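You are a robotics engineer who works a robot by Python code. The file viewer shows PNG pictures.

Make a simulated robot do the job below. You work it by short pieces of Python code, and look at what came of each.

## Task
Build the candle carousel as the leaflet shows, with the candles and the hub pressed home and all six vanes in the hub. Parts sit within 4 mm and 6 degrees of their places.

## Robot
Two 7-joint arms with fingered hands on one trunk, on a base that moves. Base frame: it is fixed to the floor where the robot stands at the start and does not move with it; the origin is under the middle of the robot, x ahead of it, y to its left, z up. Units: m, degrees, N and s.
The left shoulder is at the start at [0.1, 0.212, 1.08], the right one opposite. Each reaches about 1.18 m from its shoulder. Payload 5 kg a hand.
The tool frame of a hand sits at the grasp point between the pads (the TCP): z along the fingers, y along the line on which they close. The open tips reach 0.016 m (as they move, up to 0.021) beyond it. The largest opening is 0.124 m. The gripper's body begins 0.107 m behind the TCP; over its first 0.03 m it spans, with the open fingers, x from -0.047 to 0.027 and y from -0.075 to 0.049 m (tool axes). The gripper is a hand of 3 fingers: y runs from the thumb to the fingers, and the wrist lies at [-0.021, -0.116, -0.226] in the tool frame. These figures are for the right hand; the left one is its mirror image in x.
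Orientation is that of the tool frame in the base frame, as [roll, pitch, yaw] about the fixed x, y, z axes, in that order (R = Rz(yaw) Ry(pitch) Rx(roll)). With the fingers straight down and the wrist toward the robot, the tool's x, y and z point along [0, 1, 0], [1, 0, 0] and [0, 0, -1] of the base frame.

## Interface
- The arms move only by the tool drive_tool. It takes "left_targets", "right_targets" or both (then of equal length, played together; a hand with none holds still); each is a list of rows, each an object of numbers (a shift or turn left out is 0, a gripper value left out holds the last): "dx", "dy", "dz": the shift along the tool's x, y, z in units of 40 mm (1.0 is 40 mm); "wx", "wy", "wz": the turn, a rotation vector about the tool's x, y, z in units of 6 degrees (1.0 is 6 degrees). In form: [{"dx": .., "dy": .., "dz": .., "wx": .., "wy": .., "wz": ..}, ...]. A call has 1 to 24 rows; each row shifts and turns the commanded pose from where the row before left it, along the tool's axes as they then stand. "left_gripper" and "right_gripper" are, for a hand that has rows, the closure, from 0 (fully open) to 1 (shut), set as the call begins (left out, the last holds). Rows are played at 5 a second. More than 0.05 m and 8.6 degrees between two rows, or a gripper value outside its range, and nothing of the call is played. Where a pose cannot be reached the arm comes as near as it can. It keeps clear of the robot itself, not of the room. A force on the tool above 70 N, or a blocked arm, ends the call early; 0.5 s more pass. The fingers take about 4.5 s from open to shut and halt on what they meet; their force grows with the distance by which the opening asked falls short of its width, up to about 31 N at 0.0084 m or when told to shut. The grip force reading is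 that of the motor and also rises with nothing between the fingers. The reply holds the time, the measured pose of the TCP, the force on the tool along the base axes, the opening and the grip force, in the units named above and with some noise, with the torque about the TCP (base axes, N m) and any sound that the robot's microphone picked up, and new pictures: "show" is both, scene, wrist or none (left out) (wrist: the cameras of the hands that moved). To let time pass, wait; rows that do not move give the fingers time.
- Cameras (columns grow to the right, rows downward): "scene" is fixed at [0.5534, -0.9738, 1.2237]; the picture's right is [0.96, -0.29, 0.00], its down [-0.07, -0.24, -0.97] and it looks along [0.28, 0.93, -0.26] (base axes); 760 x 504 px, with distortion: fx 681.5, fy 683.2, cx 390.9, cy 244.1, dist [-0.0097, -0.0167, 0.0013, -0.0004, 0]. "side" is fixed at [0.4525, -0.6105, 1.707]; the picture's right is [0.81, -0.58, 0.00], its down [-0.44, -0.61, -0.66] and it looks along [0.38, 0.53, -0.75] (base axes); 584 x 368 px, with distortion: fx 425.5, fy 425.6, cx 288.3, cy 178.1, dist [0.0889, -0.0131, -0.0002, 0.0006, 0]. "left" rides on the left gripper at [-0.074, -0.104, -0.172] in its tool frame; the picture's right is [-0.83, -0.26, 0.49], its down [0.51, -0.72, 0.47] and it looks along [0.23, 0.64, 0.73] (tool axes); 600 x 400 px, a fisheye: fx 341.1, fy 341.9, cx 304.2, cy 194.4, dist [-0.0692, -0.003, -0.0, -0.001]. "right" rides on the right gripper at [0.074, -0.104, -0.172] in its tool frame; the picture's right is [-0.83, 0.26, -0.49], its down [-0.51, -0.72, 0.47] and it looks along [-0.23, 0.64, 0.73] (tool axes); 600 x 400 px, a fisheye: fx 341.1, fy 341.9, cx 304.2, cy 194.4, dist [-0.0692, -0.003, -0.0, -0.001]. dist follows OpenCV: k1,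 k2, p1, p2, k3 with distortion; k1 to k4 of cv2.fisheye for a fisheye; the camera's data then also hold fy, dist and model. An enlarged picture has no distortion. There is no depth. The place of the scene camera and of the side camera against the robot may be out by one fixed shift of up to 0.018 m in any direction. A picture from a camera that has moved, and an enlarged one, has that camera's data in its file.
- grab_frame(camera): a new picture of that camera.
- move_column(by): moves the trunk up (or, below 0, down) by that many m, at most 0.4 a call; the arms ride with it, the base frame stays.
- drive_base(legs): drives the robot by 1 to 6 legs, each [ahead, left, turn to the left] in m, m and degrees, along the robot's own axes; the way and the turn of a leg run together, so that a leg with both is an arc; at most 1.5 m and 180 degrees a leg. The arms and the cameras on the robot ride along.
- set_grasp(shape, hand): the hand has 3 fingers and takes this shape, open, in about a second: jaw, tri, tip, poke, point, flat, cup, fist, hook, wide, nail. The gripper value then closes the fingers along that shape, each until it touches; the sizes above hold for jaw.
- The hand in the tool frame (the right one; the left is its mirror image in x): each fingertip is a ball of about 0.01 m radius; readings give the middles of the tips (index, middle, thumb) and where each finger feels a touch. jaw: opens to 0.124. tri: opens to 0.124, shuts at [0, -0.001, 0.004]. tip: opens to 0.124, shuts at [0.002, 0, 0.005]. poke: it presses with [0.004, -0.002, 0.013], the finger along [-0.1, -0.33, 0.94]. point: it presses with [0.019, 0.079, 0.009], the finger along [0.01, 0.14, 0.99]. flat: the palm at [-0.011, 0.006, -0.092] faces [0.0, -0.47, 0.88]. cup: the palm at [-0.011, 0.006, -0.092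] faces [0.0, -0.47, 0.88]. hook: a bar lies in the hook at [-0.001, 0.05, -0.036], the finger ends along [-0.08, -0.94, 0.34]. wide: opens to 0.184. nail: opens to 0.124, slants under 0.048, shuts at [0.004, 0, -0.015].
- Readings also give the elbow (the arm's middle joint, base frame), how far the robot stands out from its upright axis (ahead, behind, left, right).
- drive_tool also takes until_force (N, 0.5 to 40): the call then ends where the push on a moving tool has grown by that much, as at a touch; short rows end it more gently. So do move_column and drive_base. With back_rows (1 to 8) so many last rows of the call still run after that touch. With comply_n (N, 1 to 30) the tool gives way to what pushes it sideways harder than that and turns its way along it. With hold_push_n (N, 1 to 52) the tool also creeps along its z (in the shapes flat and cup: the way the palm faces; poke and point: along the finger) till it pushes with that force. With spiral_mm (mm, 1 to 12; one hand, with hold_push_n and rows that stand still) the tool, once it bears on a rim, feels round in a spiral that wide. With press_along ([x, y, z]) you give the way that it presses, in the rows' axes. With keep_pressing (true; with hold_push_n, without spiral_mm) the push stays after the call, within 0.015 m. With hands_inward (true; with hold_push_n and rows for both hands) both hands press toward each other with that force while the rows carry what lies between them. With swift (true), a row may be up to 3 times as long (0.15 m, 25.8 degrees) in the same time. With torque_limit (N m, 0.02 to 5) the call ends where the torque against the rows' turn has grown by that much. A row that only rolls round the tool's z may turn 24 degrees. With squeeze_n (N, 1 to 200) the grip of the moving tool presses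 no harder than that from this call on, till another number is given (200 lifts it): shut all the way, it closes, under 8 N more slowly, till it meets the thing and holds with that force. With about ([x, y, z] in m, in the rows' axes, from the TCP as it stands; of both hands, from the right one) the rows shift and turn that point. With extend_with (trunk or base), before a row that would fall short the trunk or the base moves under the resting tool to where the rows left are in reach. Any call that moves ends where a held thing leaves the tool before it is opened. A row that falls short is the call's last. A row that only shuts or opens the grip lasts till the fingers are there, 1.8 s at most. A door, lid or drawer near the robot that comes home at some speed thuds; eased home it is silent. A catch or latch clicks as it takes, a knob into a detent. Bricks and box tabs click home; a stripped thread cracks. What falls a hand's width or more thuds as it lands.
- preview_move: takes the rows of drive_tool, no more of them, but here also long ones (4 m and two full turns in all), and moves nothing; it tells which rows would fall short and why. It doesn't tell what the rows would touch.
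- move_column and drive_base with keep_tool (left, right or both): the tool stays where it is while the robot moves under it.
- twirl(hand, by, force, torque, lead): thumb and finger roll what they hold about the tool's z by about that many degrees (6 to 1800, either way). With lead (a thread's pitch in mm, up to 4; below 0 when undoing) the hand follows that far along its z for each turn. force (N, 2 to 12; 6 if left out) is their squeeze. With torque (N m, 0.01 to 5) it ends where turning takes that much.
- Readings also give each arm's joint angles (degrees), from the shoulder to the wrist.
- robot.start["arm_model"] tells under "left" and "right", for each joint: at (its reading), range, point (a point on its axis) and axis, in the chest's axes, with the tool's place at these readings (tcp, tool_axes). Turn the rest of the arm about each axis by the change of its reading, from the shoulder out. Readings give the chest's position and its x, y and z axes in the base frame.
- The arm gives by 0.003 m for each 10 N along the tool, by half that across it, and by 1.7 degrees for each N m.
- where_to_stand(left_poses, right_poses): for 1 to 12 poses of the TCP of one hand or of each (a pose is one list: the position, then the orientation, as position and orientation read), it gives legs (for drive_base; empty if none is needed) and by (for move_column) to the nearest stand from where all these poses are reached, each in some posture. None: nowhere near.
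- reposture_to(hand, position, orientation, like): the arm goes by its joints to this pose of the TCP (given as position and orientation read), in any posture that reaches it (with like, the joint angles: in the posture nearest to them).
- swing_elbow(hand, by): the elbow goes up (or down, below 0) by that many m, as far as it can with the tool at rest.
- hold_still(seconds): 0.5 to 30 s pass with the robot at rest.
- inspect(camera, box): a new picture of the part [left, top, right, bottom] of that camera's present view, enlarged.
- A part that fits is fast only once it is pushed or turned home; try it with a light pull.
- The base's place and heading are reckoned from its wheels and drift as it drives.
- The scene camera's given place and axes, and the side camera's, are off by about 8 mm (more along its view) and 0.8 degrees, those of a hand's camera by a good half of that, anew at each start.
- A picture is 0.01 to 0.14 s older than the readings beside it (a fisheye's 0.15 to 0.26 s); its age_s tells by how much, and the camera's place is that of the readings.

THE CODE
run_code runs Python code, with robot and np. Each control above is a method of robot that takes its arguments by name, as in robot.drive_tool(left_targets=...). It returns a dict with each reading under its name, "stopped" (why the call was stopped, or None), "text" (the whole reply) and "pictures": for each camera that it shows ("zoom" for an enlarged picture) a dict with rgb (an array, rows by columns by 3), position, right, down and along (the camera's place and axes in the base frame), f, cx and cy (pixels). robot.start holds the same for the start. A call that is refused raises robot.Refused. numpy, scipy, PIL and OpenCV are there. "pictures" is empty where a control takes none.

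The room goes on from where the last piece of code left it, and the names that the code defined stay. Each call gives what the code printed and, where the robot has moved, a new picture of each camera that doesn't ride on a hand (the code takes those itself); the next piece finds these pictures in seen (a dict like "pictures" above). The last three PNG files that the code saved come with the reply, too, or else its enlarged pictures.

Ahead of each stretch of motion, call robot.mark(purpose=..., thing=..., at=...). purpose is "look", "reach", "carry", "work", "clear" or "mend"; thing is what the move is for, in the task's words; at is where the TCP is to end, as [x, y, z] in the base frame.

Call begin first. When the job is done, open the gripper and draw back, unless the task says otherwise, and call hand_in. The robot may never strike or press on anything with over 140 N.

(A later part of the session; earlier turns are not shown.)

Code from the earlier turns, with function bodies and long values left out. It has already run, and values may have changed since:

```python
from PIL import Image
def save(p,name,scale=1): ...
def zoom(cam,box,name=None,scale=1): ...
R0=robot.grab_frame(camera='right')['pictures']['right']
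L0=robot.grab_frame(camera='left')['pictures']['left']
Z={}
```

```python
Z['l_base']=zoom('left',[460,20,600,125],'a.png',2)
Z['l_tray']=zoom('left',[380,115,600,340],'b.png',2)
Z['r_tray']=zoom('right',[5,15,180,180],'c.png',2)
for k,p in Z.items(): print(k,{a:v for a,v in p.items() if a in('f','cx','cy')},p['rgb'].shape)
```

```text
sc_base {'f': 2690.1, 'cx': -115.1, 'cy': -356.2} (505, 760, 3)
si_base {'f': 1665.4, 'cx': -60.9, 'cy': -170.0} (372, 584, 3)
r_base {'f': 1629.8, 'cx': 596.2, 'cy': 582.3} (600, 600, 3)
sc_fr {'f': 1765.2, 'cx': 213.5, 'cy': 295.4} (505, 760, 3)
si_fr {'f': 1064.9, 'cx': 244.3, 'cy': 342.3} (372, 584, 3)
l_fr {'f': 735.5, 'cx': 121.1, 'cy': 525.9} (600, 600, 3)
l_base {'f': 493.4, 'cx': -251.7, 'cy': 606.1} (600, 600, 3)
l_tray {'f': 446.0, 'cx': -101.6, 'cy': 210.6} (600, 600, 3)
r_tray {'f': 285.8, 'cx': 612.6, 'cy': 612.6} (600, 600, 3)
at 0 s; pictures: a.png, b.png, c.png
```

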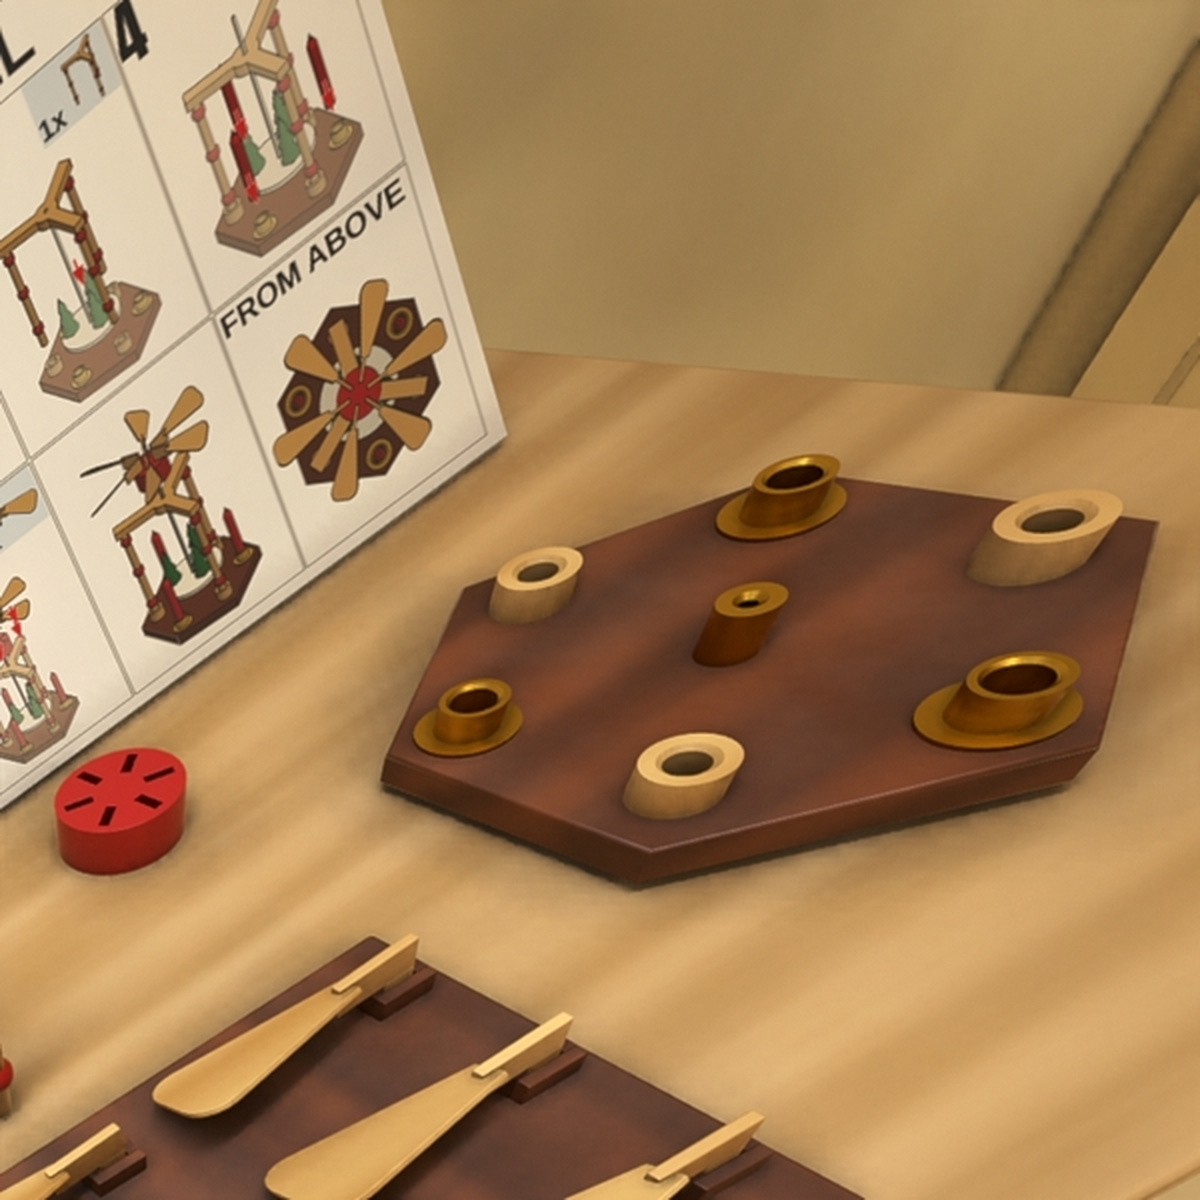

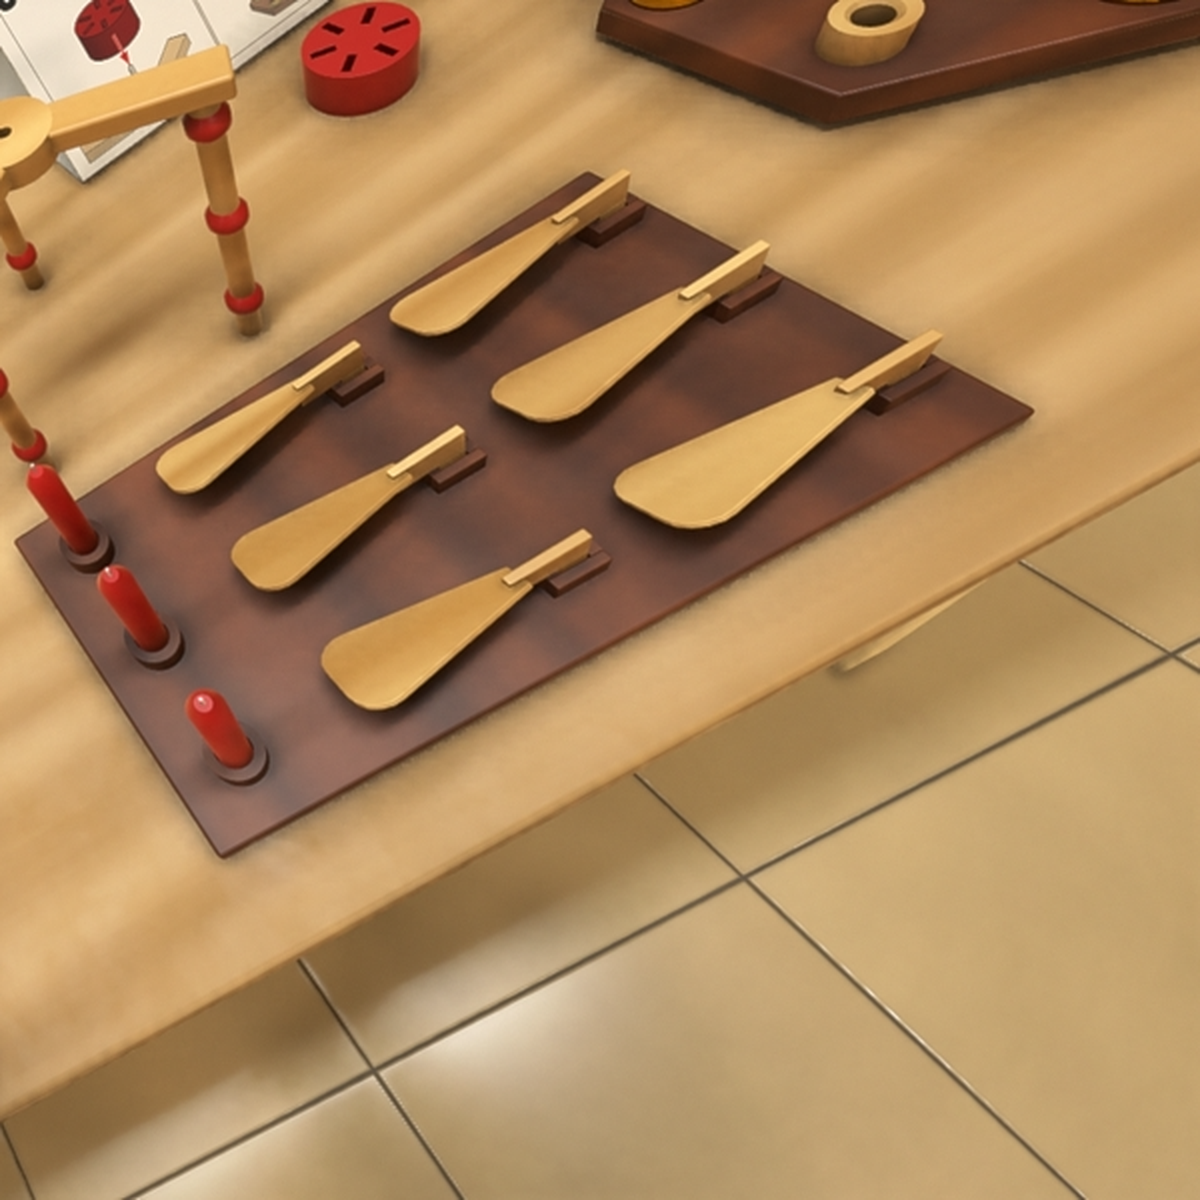

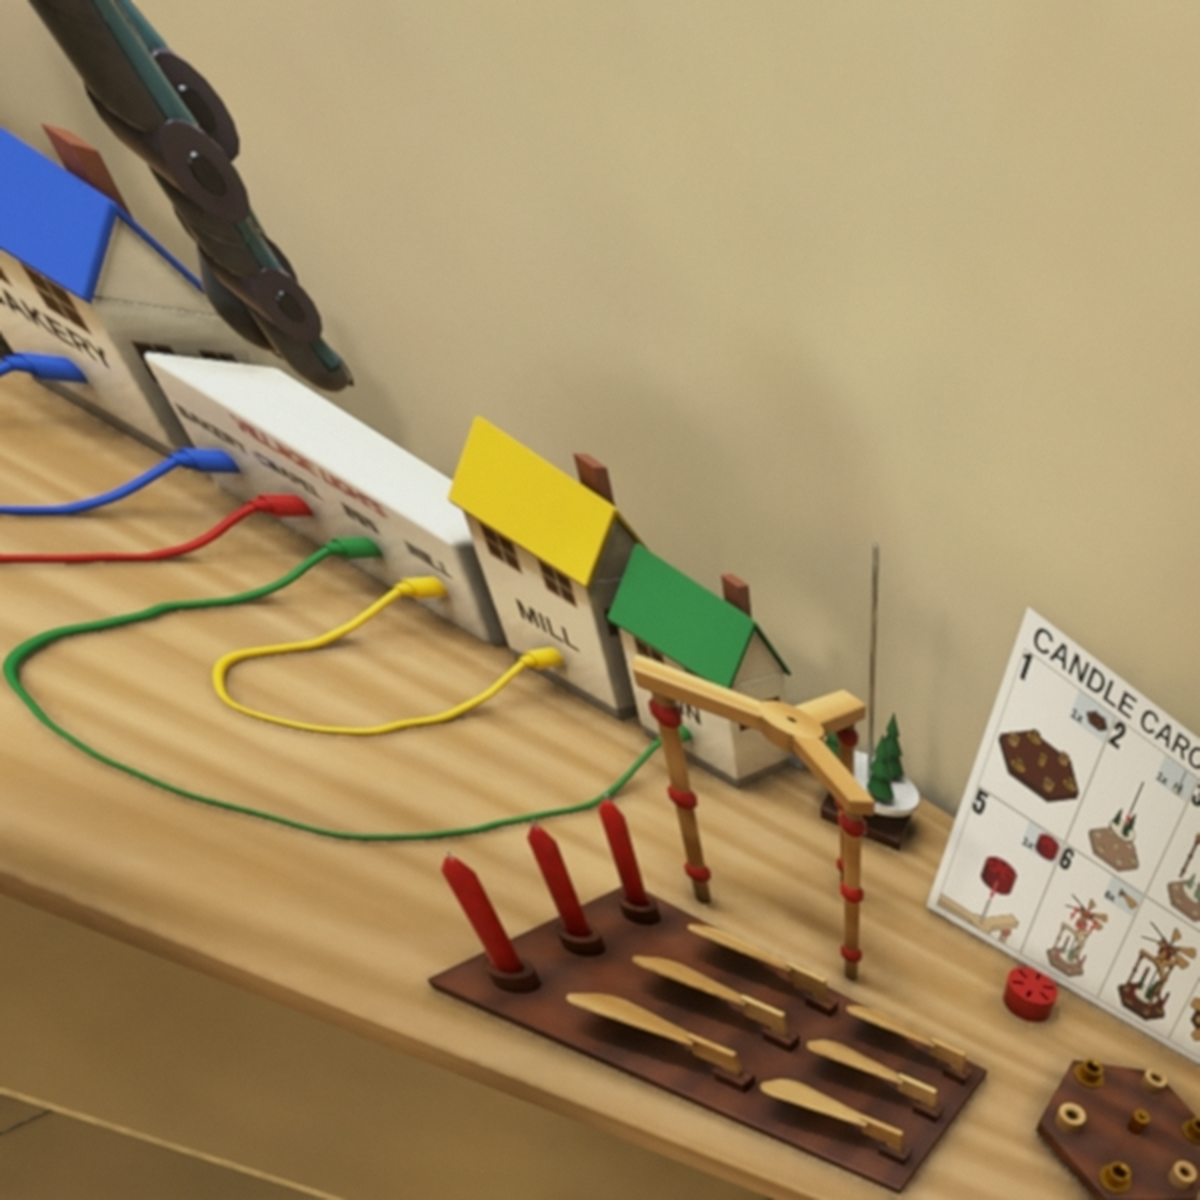

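```python
Z['sc_tray']=zoom('scene',[255,228,445,382],'a.png',2)
Z['si_tray']=zoom('side',[185,133,325,270],'b.png',2.5)
Z['sc_hub']=zoom('scene',[480,300,560,352])
Z['si_hub']=zoom('side',[335,178,381,210])
Z['r_hub']=zoom('right',[175,45,225,95])
Z['l_hub']=zoom('left',[458,53,508,103])
W=Image.new('RGB',(1360,1105))
W.paste(Image.fromarray(Z['sc_hub']['rgb']),(0,0));W.paste(Image.fromarray(Z['si_hub']['rgb']),(760,0))
W.paste(Image.fromarray(Z['r_hub']['rgb']),(0,505));W.paste(Image.fromarray(Z['l_hub']['rgb']),(760,505));W.save('c.png')
for k,p in Z.items(): print(k,{a:v for a,v in p.items() if a in('f','cx','cy')},p['rgb'].shape)
```

```text
sc_base {'f': 2690.1, 'cx': -115.1, 'cy': -356.2} (505, 760, 3)
si_base {'f': 1665.4, 'cx': -60.9, 'cy': -170.0} (372, 584, 3)
r_base {'f': 1629.8, 'cx': 596.2, 'cy': 582.3} (600, 600, 3)
sc_fr {'f': 1765.2, 'cx': 213.5, 'cy': 295.4} (505, 760, 3)
si_fr {'f': 1064.9, 'cx': 244.3, 'cy': 342.3} (372, 584, 3)
l_fr {'f': 735.5, 'cx': 121.1, 'cy': 525.9} (600, 600, 3)
l_base {'f': 493.4, 'cx': -251.7, 'cy': 606.1} (600, 600, 3)
l_tray {'f': 446.0, 'cx': -101.6, 'cy': 210.6} (600, 600, 3)
r_tray {'f': 285.8, 'cx': 612.6, 'cy': 612.6} (600, 600, 3)
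sc_tray {'f': 2237.4, 'cx': 514.3, 'cy': 52.9} (505, 760, 3)
si_tray {'f': 1160.5, 'cx': 382.1, 'cy': 122.7} (372, 584, 3)
sc_hub {'f': 6464.0, 'cx': -845.4, 'cy': -522.8} (505, 760, 3)
si_hub {'f': 4966.8, 'cx': -518.8, 'cy': 0.9} (372, 584, 3)
r_hub {'f': 2238.2, 'cx': 1069.3, 'cy': 1214.8} (600, 600, 3)
l_hub {'f': 2238.2, 'cx': -1140.7, 'cy': 1240.3} (600, 600, 3)
at 0 s; pictures: a.png, b.png, c.png
```

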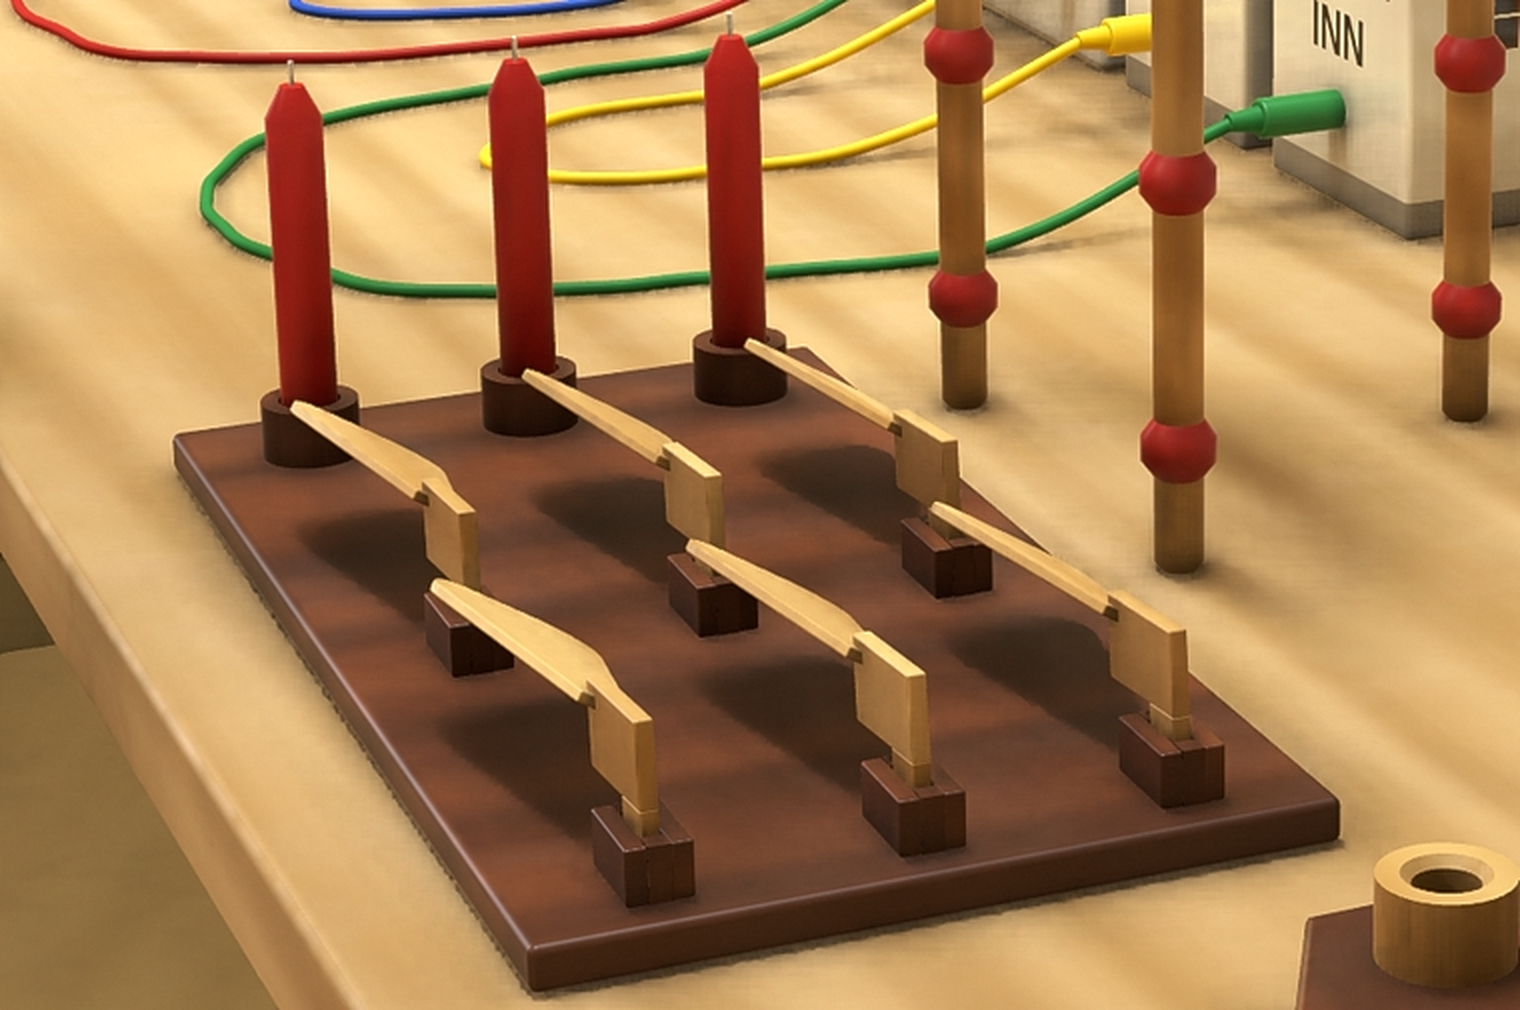

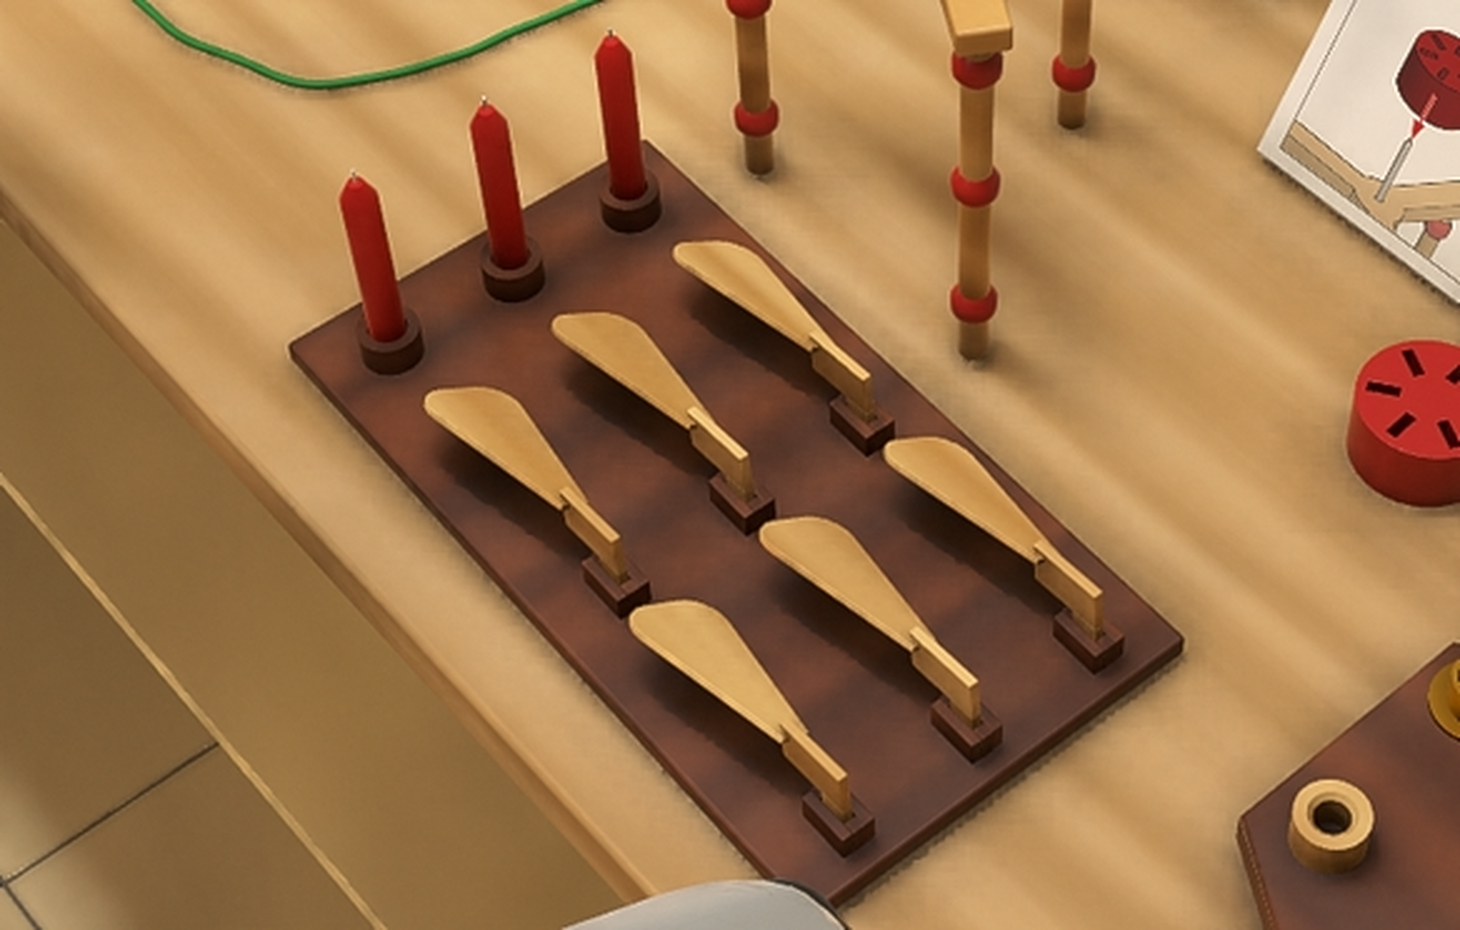

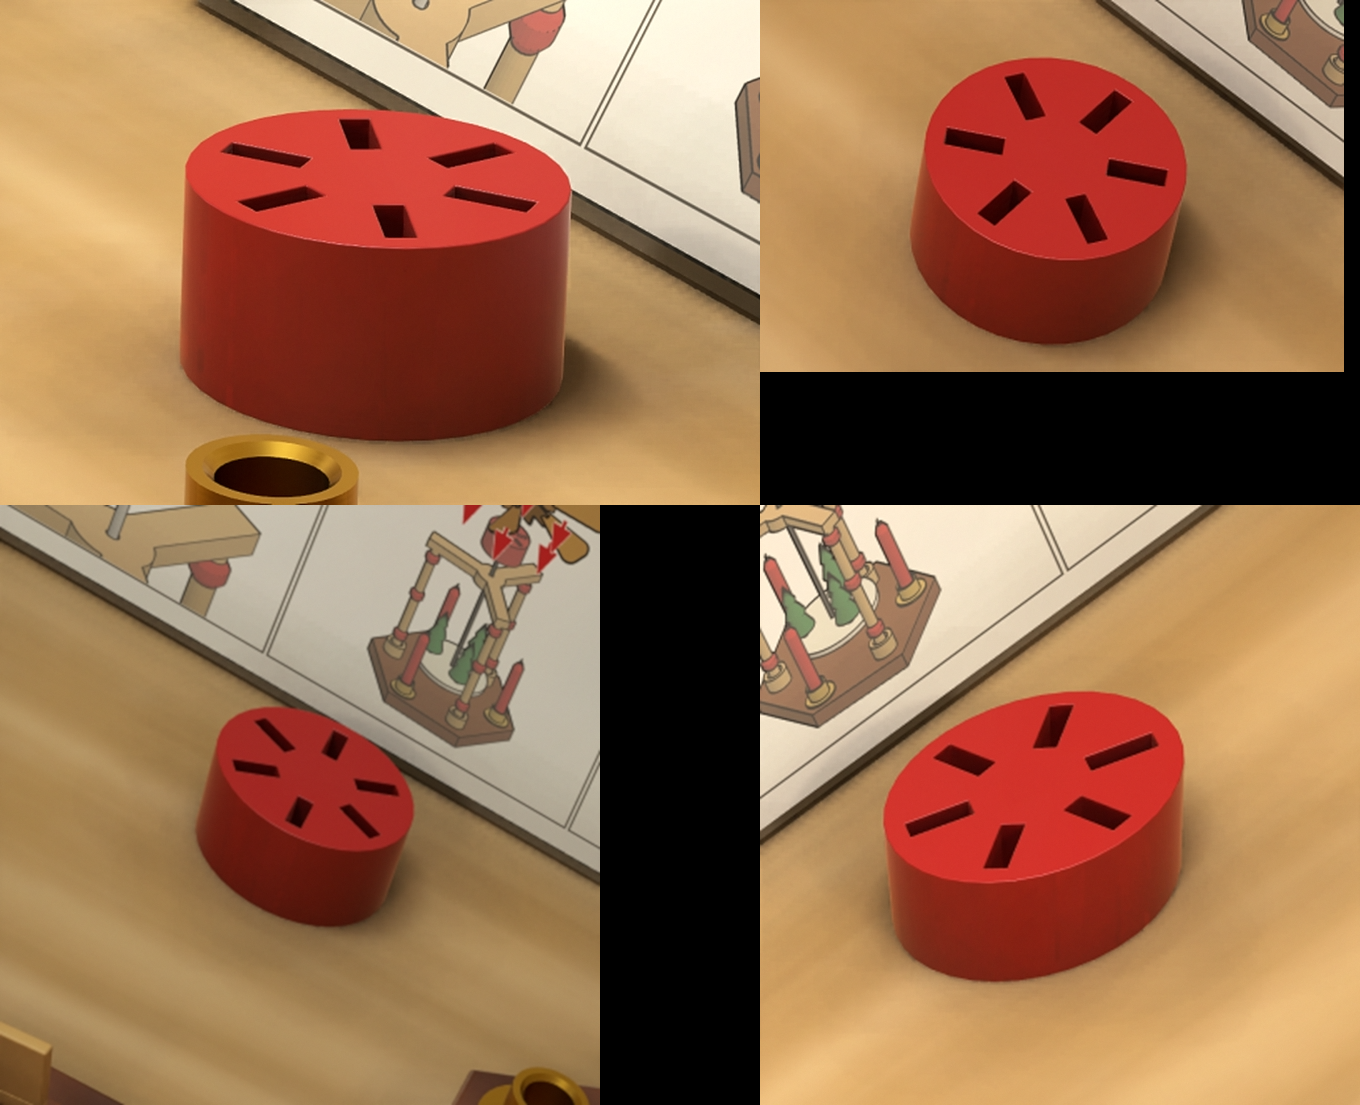

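```python
from scipy.spatial.transform import Rotation as Rot
from scipy.optimize import least_squares
np.set_printoptions(precision=4,suppress=True,linewidth=150)
def camof(k): return {'sc':'scene','si':'side','r':'right','l':'left'}[k.split('_')[0]]
OBS=[]
def add(k,s,d,off=(0,0),sig=1.0):
    for n,(u,v) in d.items():
        OBS.append((k,n,(u-off[0]+0.5)/s-0.5,(v-off[1]+0.5)/s-0.5,sig))
add('sc_base',1.5,dict(W1=(205,157),C1=(525,85),W2=(874,182),C2=(949,370),W3=(574,453),C3=(181,337),B0=(548,226),HW1=(79,196),HC3=(49,453),HW3=(582,627),HC2=(1090,503),HW2=(989,232)))
add('si_base',2,dict(W1=(311,242),C1=(485,85),W2=(745,164),C2=(858,398),W3=(668,566),C3=(384,488),B0=(578,307),HW1=(205,250),HC1=(451,46),HW2=(796,139),HC2=(941,456),HW3=(698,695),HC3=(309,577)))
add('r_base',2,dict(W1=(320,528),C1=(438,259),W2=(799,319),C2=(1053,593),W3=(965,856),C3=(592,856),B0=(717,542),HW1=(131,578),HC1=(325,220),HC2=(1121,649),HW3=(1026,1017),HC3=(521,1010)))
add('l_base',2,dict(W1=(690,759),C1=(475,697),W2=(540,568),C2=(796,474),W3=(1058,517),C3=(1022,676),B0=(752,599),HW1=(651,851),HC1=(385,756),HW2=(465,588),HW3=(1158,521),HC3=(1098,747)))
add('sc_fr',1.5,dict(F0=(423,230),A2=(279,412),A1=(282,557),A3=(276,276),B3=(408,337),B2=(409,488),B1=(409,647),Cc3=(583,279),Cc2=(581,417),Cc1=(579,562),S=(804,28),T1=(742,311),T2=(782,336),T3=(861,318),LT=(1070,3),LB=(743,645)))
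add('si_fr',2,dict(F0=(473,358),A3=(330,370),A2=(337,458),A1=(342,545),B3=(505,510),B2=(503,596),B1=(502,683),Cc3=(584,337),Cc2=(579,425),Cc1=(575,513),S=(721,31),T1=(651,224),T2=(702,282),T3=(749,227),LT=(968,58),LB=(711,569)))
add('l_fr',2,dict(F0=(584,575),A3=(483,875),A2=(559,990),A1=(625,1091),B3=(919,558),B2=(951,712),B1=(979,848),Cc1=(612,779),S=(56,236),T1=(203,597),T2=(326,523),T3=(245,491),LB=(716,655)))
add('r_tray',2,dict(F0=(792,719),S=(876,544),LT=(1029,607),LB=(928,906),K1=(447,851),K2=(533,820),K3=(605,795),TA=(430,981),TB=(901,1186),TC=(986,1072),A2=(682,798),A1=(697,872),B2=(851,893),B1=(851,954)))
add('sc_tray',2,dict(K1=(290,61),K2=(514,37),K3=(729,15),TA=(175,437),TB=(531,950),TC=(1338,800),TD=(806,348),
   V1a=(468,513),V2a=(714,476),V3a=(950,441),V4a=(643,720),V5a=(916,675),V6a=(1178,629),V2b=(672,444),V3b=(904,411),V5b=(861,632),V6b=(1118,593)))
add('si_tray',2.5,dict(K1=(354,173),K2=(484,98),K3=(610,31),TA=(290,346),TC=(1183,640),TD=(647,141),
   V1a=(615,540),V2a=(743,457),V3a=(866,377),V4a=(841,777),V5a=(973,682),V6a=(1098,593),V1b=(566,489),V2b=(693,410),V3b=(816,335),V4b=(787,724),V5b=(916,630),V6b=(1041,544)))
add('l_tray',2,dict(K1=(201,699),K2=(108,569),K3=(32,465),TA=(222,855),TB=(1033,410),TC=(586,172),TD=(15,541),
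   V1a=(588,532),V2a=(461,428),V3a=(358,343),V4a=(939,333),V5a=(766,243),V6a=(628,172),V1b=(506,581),V2b=(391,473),V3b=(296,387),V4b=(840,389),V5b=(683,296),V6b=(556,220)))
add('sc_hub',1,dict(HUB=(378,178)),sig=2);add('si_hub',1,dict(HUB=(296,158)),sig=2);add('r_hub',1,dict(HUB=(316,273)),sig=2);add('l_hub',1,dict(HUB=(270,281)),sig=2)
CAMS=['scene','side','right','left']
CAL={c:np.zeros(6) for c in CAMS}
def campose(p,cal):
    Rm=np.stack([p['right'],p['down'],p['along']],1)
    U,_,Vt=np.linalg.svd(Rm); Rm=U@Vt
    return np.array(p['position'])+Rm@cal[:3], Rm@Rot.from_rotvec(cal[3:6]).as_matrix()
def pose(k): return campose(Z[k],CAL[camof(k)])
def proj(k,X):
    c,Rm=pose(k); p=Z[k]; x=(np.asarray(X)-c)@Rm
    return np.stack([p['f']*x[...,0]/x[...,2]+p['cx'],p['f']*x[...,1]/x[...,2]+p['cy']],-1)
def ray(k,u,v,s=1):
    u=(u+.5)/s-.5; v=(v+.5)/s-.5
    c,Rm=pose(k); p=Z[k]; d=Rm@np.array([(u-p['cx'])/p['f'],(v-p['cy'])/p['f'],1]); return c,d/np.linalg.norm(d)
def tri(rays):
    A=sum(np.eye(3)-np.outer(d,d) for c,d in rays); b=sum((np.eye(3)-np.outer(d,d))@c for c,d in rays)
    return np.linalg.solve(A,b)
def onz(k,u,v,z,s=1):
    c,d=ray(k,u,v,s); return c+d*(z-c[2])/d[2]
LEVEL=[['W1','W2','W3'],['C1','C2','C3'],['HW1','HW2','HW3','HC1','HC2','HC3'],['TA','TB','TC','TD'],['A1','B1','Cc1'],['A2','B2','Cc2'],['K1','K2','K3']]
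VERT=[['A1','A2','A3'],['B1','B2','B3'],['Cc1','Cc2','Cc3']]
P={}
def BA(verbose=True):
    names=sorted({o[1] for o in OBS}); names=[n for n in names if sum(o[1]==n for o in OBS)>1]
    obs=[o for o in OBS if o[1] in names]
    X0=np.array([tri([ray(o[0],o[2],o[3]) for o in obs if o[1]==n]) for n in names]); ix={n:i for i,n in enumerate(names)}
    keys=sorted({o[0] for o in obs}); G={k:[o for o in obs if o[0]==k] for k in keys}
    GI={k:(np.array([ix[o[1]] for o in G[k]]),np.array([[o[2],o[3]] for o in G[k]]),np.array([o[4] for o in G[k]])) for k in keys}
    def res(x):
        for i,c in enumerate(CAMS): CAL[c]=x[6*i:6*i+6]
        X=x[24:].reshape(-1,3); r=[]
        for k in keys:
            I,uv,sg=GI[k]; r.append(((proj(k,X[I])-uv)/(0.6*sg[:,None])).ravel())
        for c in CAMS:
            st,sr=(0.012,0.01) if c in('scene','side') else (0.003,0.005)
            r.append(CAL[c][:3]/st); r.append(CAL[c][3:]/sr)
        for g in LEVEL:
            z=X[[ix[n] for n in g],2]; r.append((z-z.mean())/0.0002)
        for g in VERT:
            z=X[[ix[n] for n in g],:2]; r.append(((z-z.mean(0))/0.0002).ravel())
        return np.concatenate(r)
    s=least_squares(res,np.concatenate([CAL[c] for c in CAMS]+[X0.ravel()]),loss='soft_l1',x_scale=0.001)
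    r=res(s.x); X=s.x[24:].reshape(-1,3)
    for n in names: P[n]=X[ix[n]].copy()
    print('rms',np.sqrt((r**2).mean()))
    for c in CAMS: print(c,CAL[c][:3]*1000,np.degrees(CAL[c][3:]))
    for o in obs:
        e=proj(o[0],P[o[1]])-o[2:4]
        if np.linalg.norm(e)>1.5*o[4]: print('  big',o[0],o[1],e)
    if verbose:
        for n in names: print(n,P[n])
BA()
```

```text
rms 0.7909128458341195
scene [ -2.8363 -20.4074   1.1727] [-0.4134  0.0728  0.7103]
side [ 5.462  -0.7045 -7.5887] [-0.301  -0.0978 -0.4646]
right [ 0.4099 -1.1248 -4.9258] [ 0.0446 -0.0785  0.3916]
left [ 2.9758  0.7752 10.667 ] [-0.2027  0.2176 -0.2668]
  big sc_base HW1 [-0.261   1.9655]
  big sc_base HW3 [0.0115 3.3837]
  big si_base HW1 [ 0.4878 -1.6829]
  big r_base HC3 [-2.2208  2.918 ]
  big r_tray TB [-0.4879  1.9189]
A1 [0.853  0.0814 0.8966]
A2 [0.8529 0.0813 0.9608]
A3 [0.8528 0.0813 1.0198]
B0 [ 0.8761 -0.3535  0.9112]
B1 [ 0.8675 -0.0459  0.8965]
B2 [ 0.8675 -0.0459  0.9607]
B3 [ 0.8675 -0.0459  1.0195]
C1 [ 0.9069 -0.2829  0.9053]
C2 [ 0.922  -0.4153  0.9052]
C3 [ 0.8    -0.3621  0.9052]
Cc1 [0.9702 0.0305 0.8967]
Cc2 [0.9702 0.0305 0.9608]
Cc3 [0.9702 0.0305 1.0199]
F0 [0.8971 0.022  1.0471]
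HC1 [ 0.9175 -0.2594  0.8885]
HC2 [ 0.9376 -0.4362  0.8883]
HC3 [ 0.7743 -0.365   0.8886]
HUB [ 0.9763 -0.1785  0.8971]
HW1 [ 0.8147 -0.2713  0.8887]
HW2 [ 0.9781 -0.3418  0.8888]
HW3 [ 0.8354 -0.4474  0.889 ]
K1 [0.6843 0.0714 0.976 ]
K2 [0.7393 0.0767 0.976 ]
K3 [0.7941 0.0817 0.9759]
LB [ 1.0189 -0.0291  0.8738]
LT [ 1.1654 -0.0124  1.1294]
S [1.1011 0.0954 1.111 ]
T1 [1.089  0.124  0.9783]
T2 [1.0822 0.0699 0.9784]
T3 [1.1325 0.0907 0.9785]
TA [0.6541 0.0965 0.8766]
TB [ 0.6832 -0.2145  0.8767]
TC [ 0.8483 -0.1989  0.8766]
TD [0.8191 0.1127 0.8766]
V1a [ 0.698  -0.0742  0.9114]
V1b [ 0.6953 -0.0435  0.9089]
V2a [ 0.7528 -0.0689  0.9115]
V2b [ 0.7503 -0.0388  0.909 ]
V3a [ 0.8077 -0.0638  0.9115]
V3b [ 0.8054 -0.0339  0.9088]
V4a [ 0.7091 -0.1965  0.9117]
V4b [ 0.7073 -0.1666  0.9068]
V5a [ 0.7641 -0.1914  0.9116]
V5b [ 0.7614 -0.1606  0.9089]
V6a [ 0.8191 -0.1863  0.9119]
V6b [ 0.8167 -0.1561  0.9086]
W1 [ 0.8323 -0.294   0.9053]
W2 [ 0.9496 -0.3451  0.9053]
W3 [ 0.8467 -0.4213  0.9053]
at 0 s; pictures: none, as the robot has not moved
```

```python
Z['sc_sp']=zoom('scene',[470,205,545,285],'a.png',1.5)
Z['l_sp']=zoom('left',[280,55,375,145],'b.png',1.8)
Z['sc_hand']=zoom('scene',[0,0,340,200],'c.png',1.8)
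def Rdown(yaw,lean=0,pitch=0):
    # tool y heading 'yaw'; lean about tool y; pitch about tool x
    return Rot.from_euler('xyz',[180,0,90+yaw],degrees=True).as_matrix()@Rot.from_euler('y',lean,degrees=True).as_matrix()@Rot.from_euler('x',pitch,degrees=True).as_matrix()
def eul(Rm): return [float(a) for a in Rot.from_matrix(Rm).as_euler('xyz',degrees=True)]
def P6(p,Rm): return [float(a) for a in p]+eul(Rm)
for h in('left','right'):
  for nm,p,ys in [('sp',[1.101,0.095,1.08],(-40,-20,0,20)),('base',[0.876,-0.353,1.10],(-40,-20,0,20)),('vane',[0.876,-0.353,1.18],(-120,-90,-60,-30,0,30,60,90,120))]:
    for y in ys:
        r=robot.where_to_stand(**{h+'_poses':[P6(p,Rdown(y))]})
        print(h,nm,y,{k:v for k,v in r.items() if k in('legs','by')})
print(r['text'])
```

```text
left sp -40 {'legs': [[0.225, 0.0, 0.0]], 'by': 0.0}
left sp -20 {'legs': [[0.225, 0.0, 0.0]], 'by': 0.0}
left sp 0 {'legs': [[0.225, 0.0, 0.0]], 'by': 0.0}
left sp 20 {'legs': [[0.225, 0.0, 0.0]], 'by': 0.0}
left base -40 {'legs': [[0.15, -0.075, 0.0]], 'by': 0.0}
left base -20 {'legs': [[0.15, -0.075, 0.0]], 'by': 0.0}
left base 0 {'legs': [[0.15, -0.075, 0.0]], 'by': 0.0}
left base 20 {'legs': [[0.15, -0.15, 0.0]], 'by': 0.0}
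left vane -120 {'legs': [[0.3, -0.15, 0.0]], 'by': 0.0}
left vane -90 {'legs': [[0.225, -0.15, 0.0]], 'by': 0.0}
left vane -60 {'legs': [[0.15, -0.15, 0.0]], 'by': 0.0}
left vane -30 {'legs': [[0.15, -0.15, 0.0]], 'by': 0.0}
left vane 0 {'legs': [[0.15, -0.15, 0.0]], 'by': 0.0}
left vane 30 {'legs': [[0.15, -0.15, 0.0]], 'by': 0.1}
left vane 60 {'legs': [[0.225, -0.225, 0.0]], 'by': 0.0}
left vane 90 {'legs': [[0.225, -0.225, 0.0]], 'by': 0.2}
left vane 120 {'legs': [[0.3, -0.225, 0.0]], 'by': 0.1}
right sp -40 {'legs': [[0.225, 0.15, 0.0]], 'by': 0.0}
right sp -20 {'legs': [[0.225, 0.075, 0.0]], 'by': 0.0}
right sp 0 {'legs': [[0.225, 0.075, 0.0]], 'by': 0.0}
right sp 20 {'legs': [[0.225, 0.075, 0.0]], 'by': 0.0}
right base -40 {'legs': [], 'by': 0.0}
right base -20 {'legs': [], 'by': 0.0}
right base 0 {'legs': [], 'by': 0.0}
right base 20 {'legs': [], 'by': 0.0}
right vane -120 {'legs': [[0.15, 0.0, 0.0]], 'by': 0.1}
right vane -90 {'legs': [[0.075, 0.0, 0.0]], 'by': 0.1}
right vane -60 {'legs': [[0.075, 0.0, 0.0]], 'by': 0.0}
right vane -30 {'legs': [], 'by': 0.1}
right vane 0 {'legs': [], 'by': 0.1}
right vane 30 {'legs': [[0.075, 0.0, 0.0]], 'by': 0.0}
right vane 60 {'legs': [[0.15, 0.0, 0.0]], 'by': 0.0}
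right vane 90 {'legs': [[0.15, -0.15, 0.0]], 'by': 0.0}
right vane 120 {'legs': [[0.225, -0.075, 0.0]], 'by': 0.0}
legs: [[0.225, -0.075, 0.0]]
by: 0.0
at 0 s; pictures: scene, side, a.png, b.png, c.png
```

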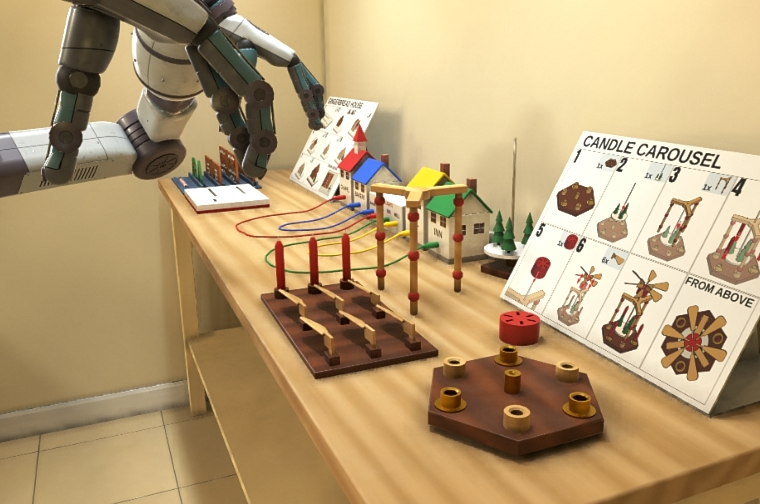

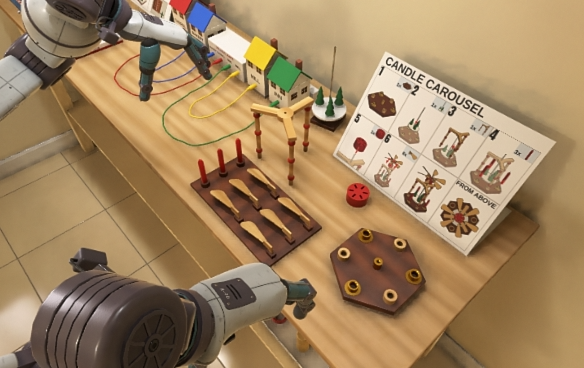

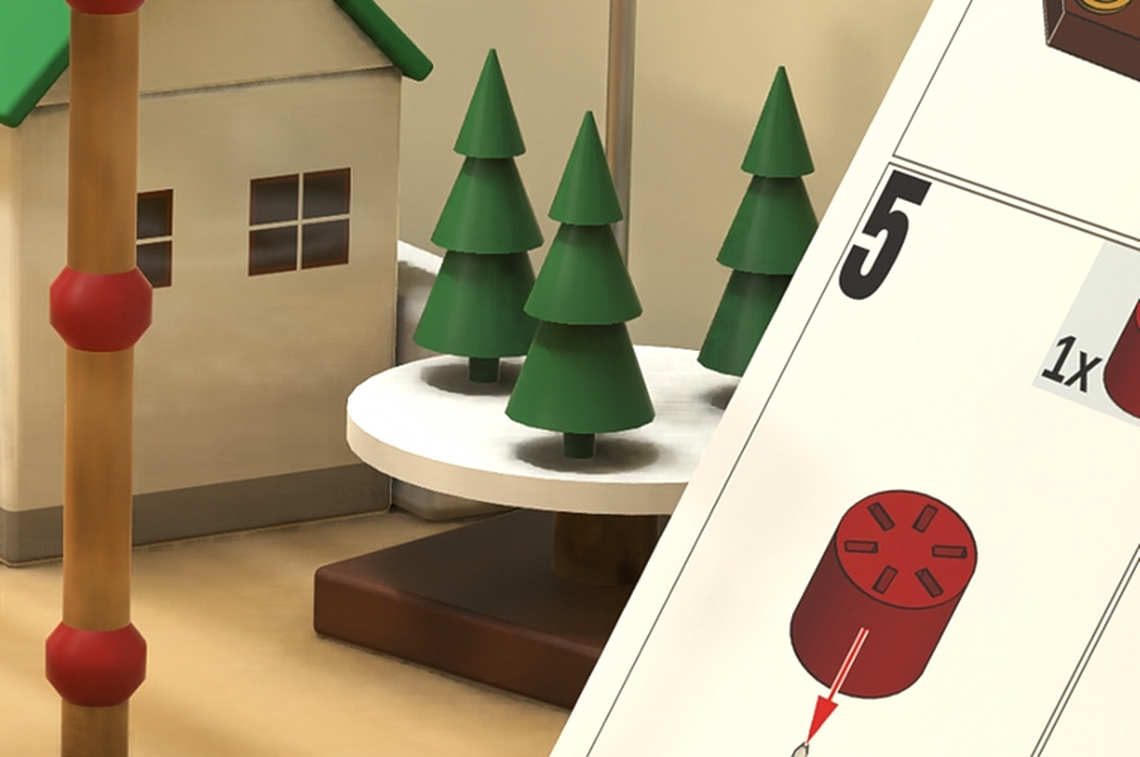

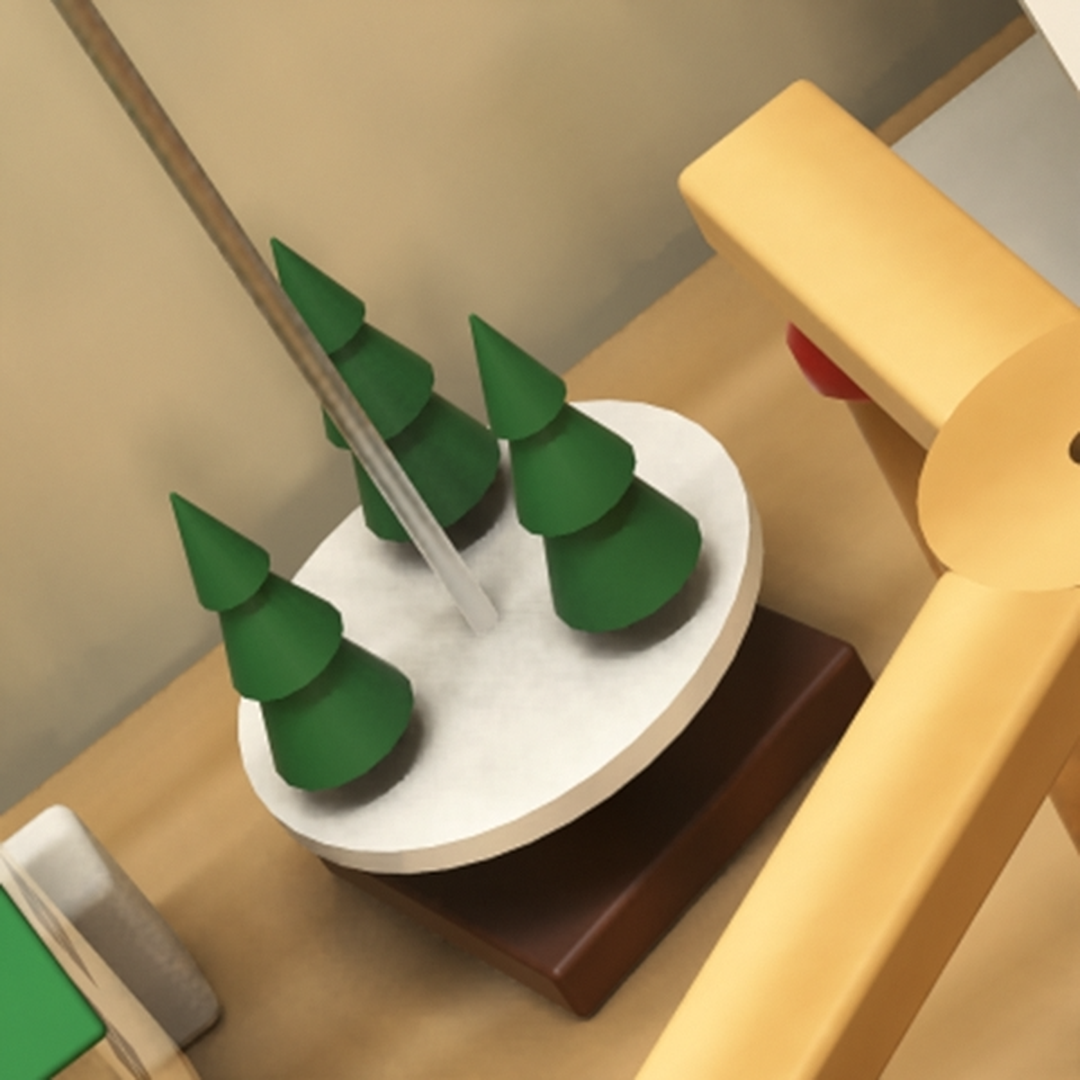

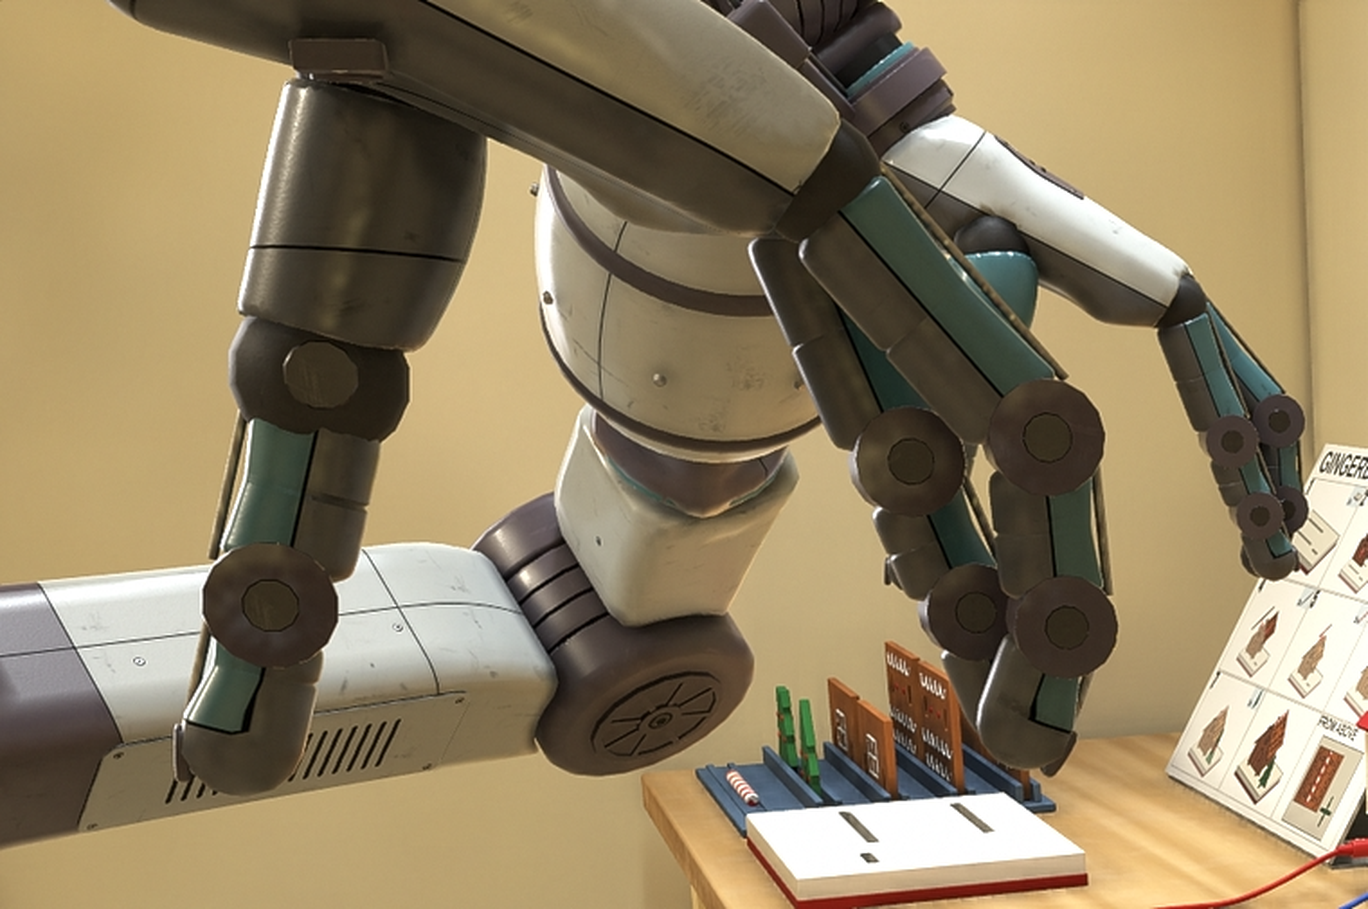

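```python
Z['r_floor']=zoom('right',[20,200,260,399],'a.png',1.6)
Z['si_all']=zoom('side',[0,0,583,367],'b.png',2)
Z['l_floor']=zoom('left',[380,230,590,399],'c.png',1.6)
zt=0.8687
print('front edge',onz('si_tray',0,200,zt,2.5),onz('si_tray',650,895,zt,2.5),onz('l_tray',1200,450,zt,2),onz('l_tray',0,1115,zt,2))
print('back edge',onz('l_sp',0,815,zt,1.8),onz('l_sp',715,255,zt,1.8),onz('l_sp',1020,15,zt,1.8))
print('disc centre', onz('l_sp',484,622,0.918,1.8), tri([ray('l_sp',484,622,1.8),(P['S'],np.array([0,0,1.]))]))
print('stand corner',tri([ray('l_sp',558,978,1.8),ray('sc_sp',315,570,1.5)]),tri([ray('l_sp',585,1016,1.8),ray('sc_sp',314,632,1.5)]))
```

```text
front edge [0.5962 0.2377 0.8687] [ 0.6469 -0.1748  0.8687] [ 0.6551 -0.2368  0.8687] [0.6018 0.2241 0.8687]
back edge [1.1947 0.2037 0.8687] [1.2149 0.0246 0.8687] [ 1.2233 -0.0478  0.8687]
disc centre [1.0952 0.0951 0.918 ] [1.1011 0.0954 0.9135]
stand corner [1.0508 0.1155 0.8806] [1.0513 0.1156 0.8685]
at 0 s; pictures: a.png, b.png, c.png
```

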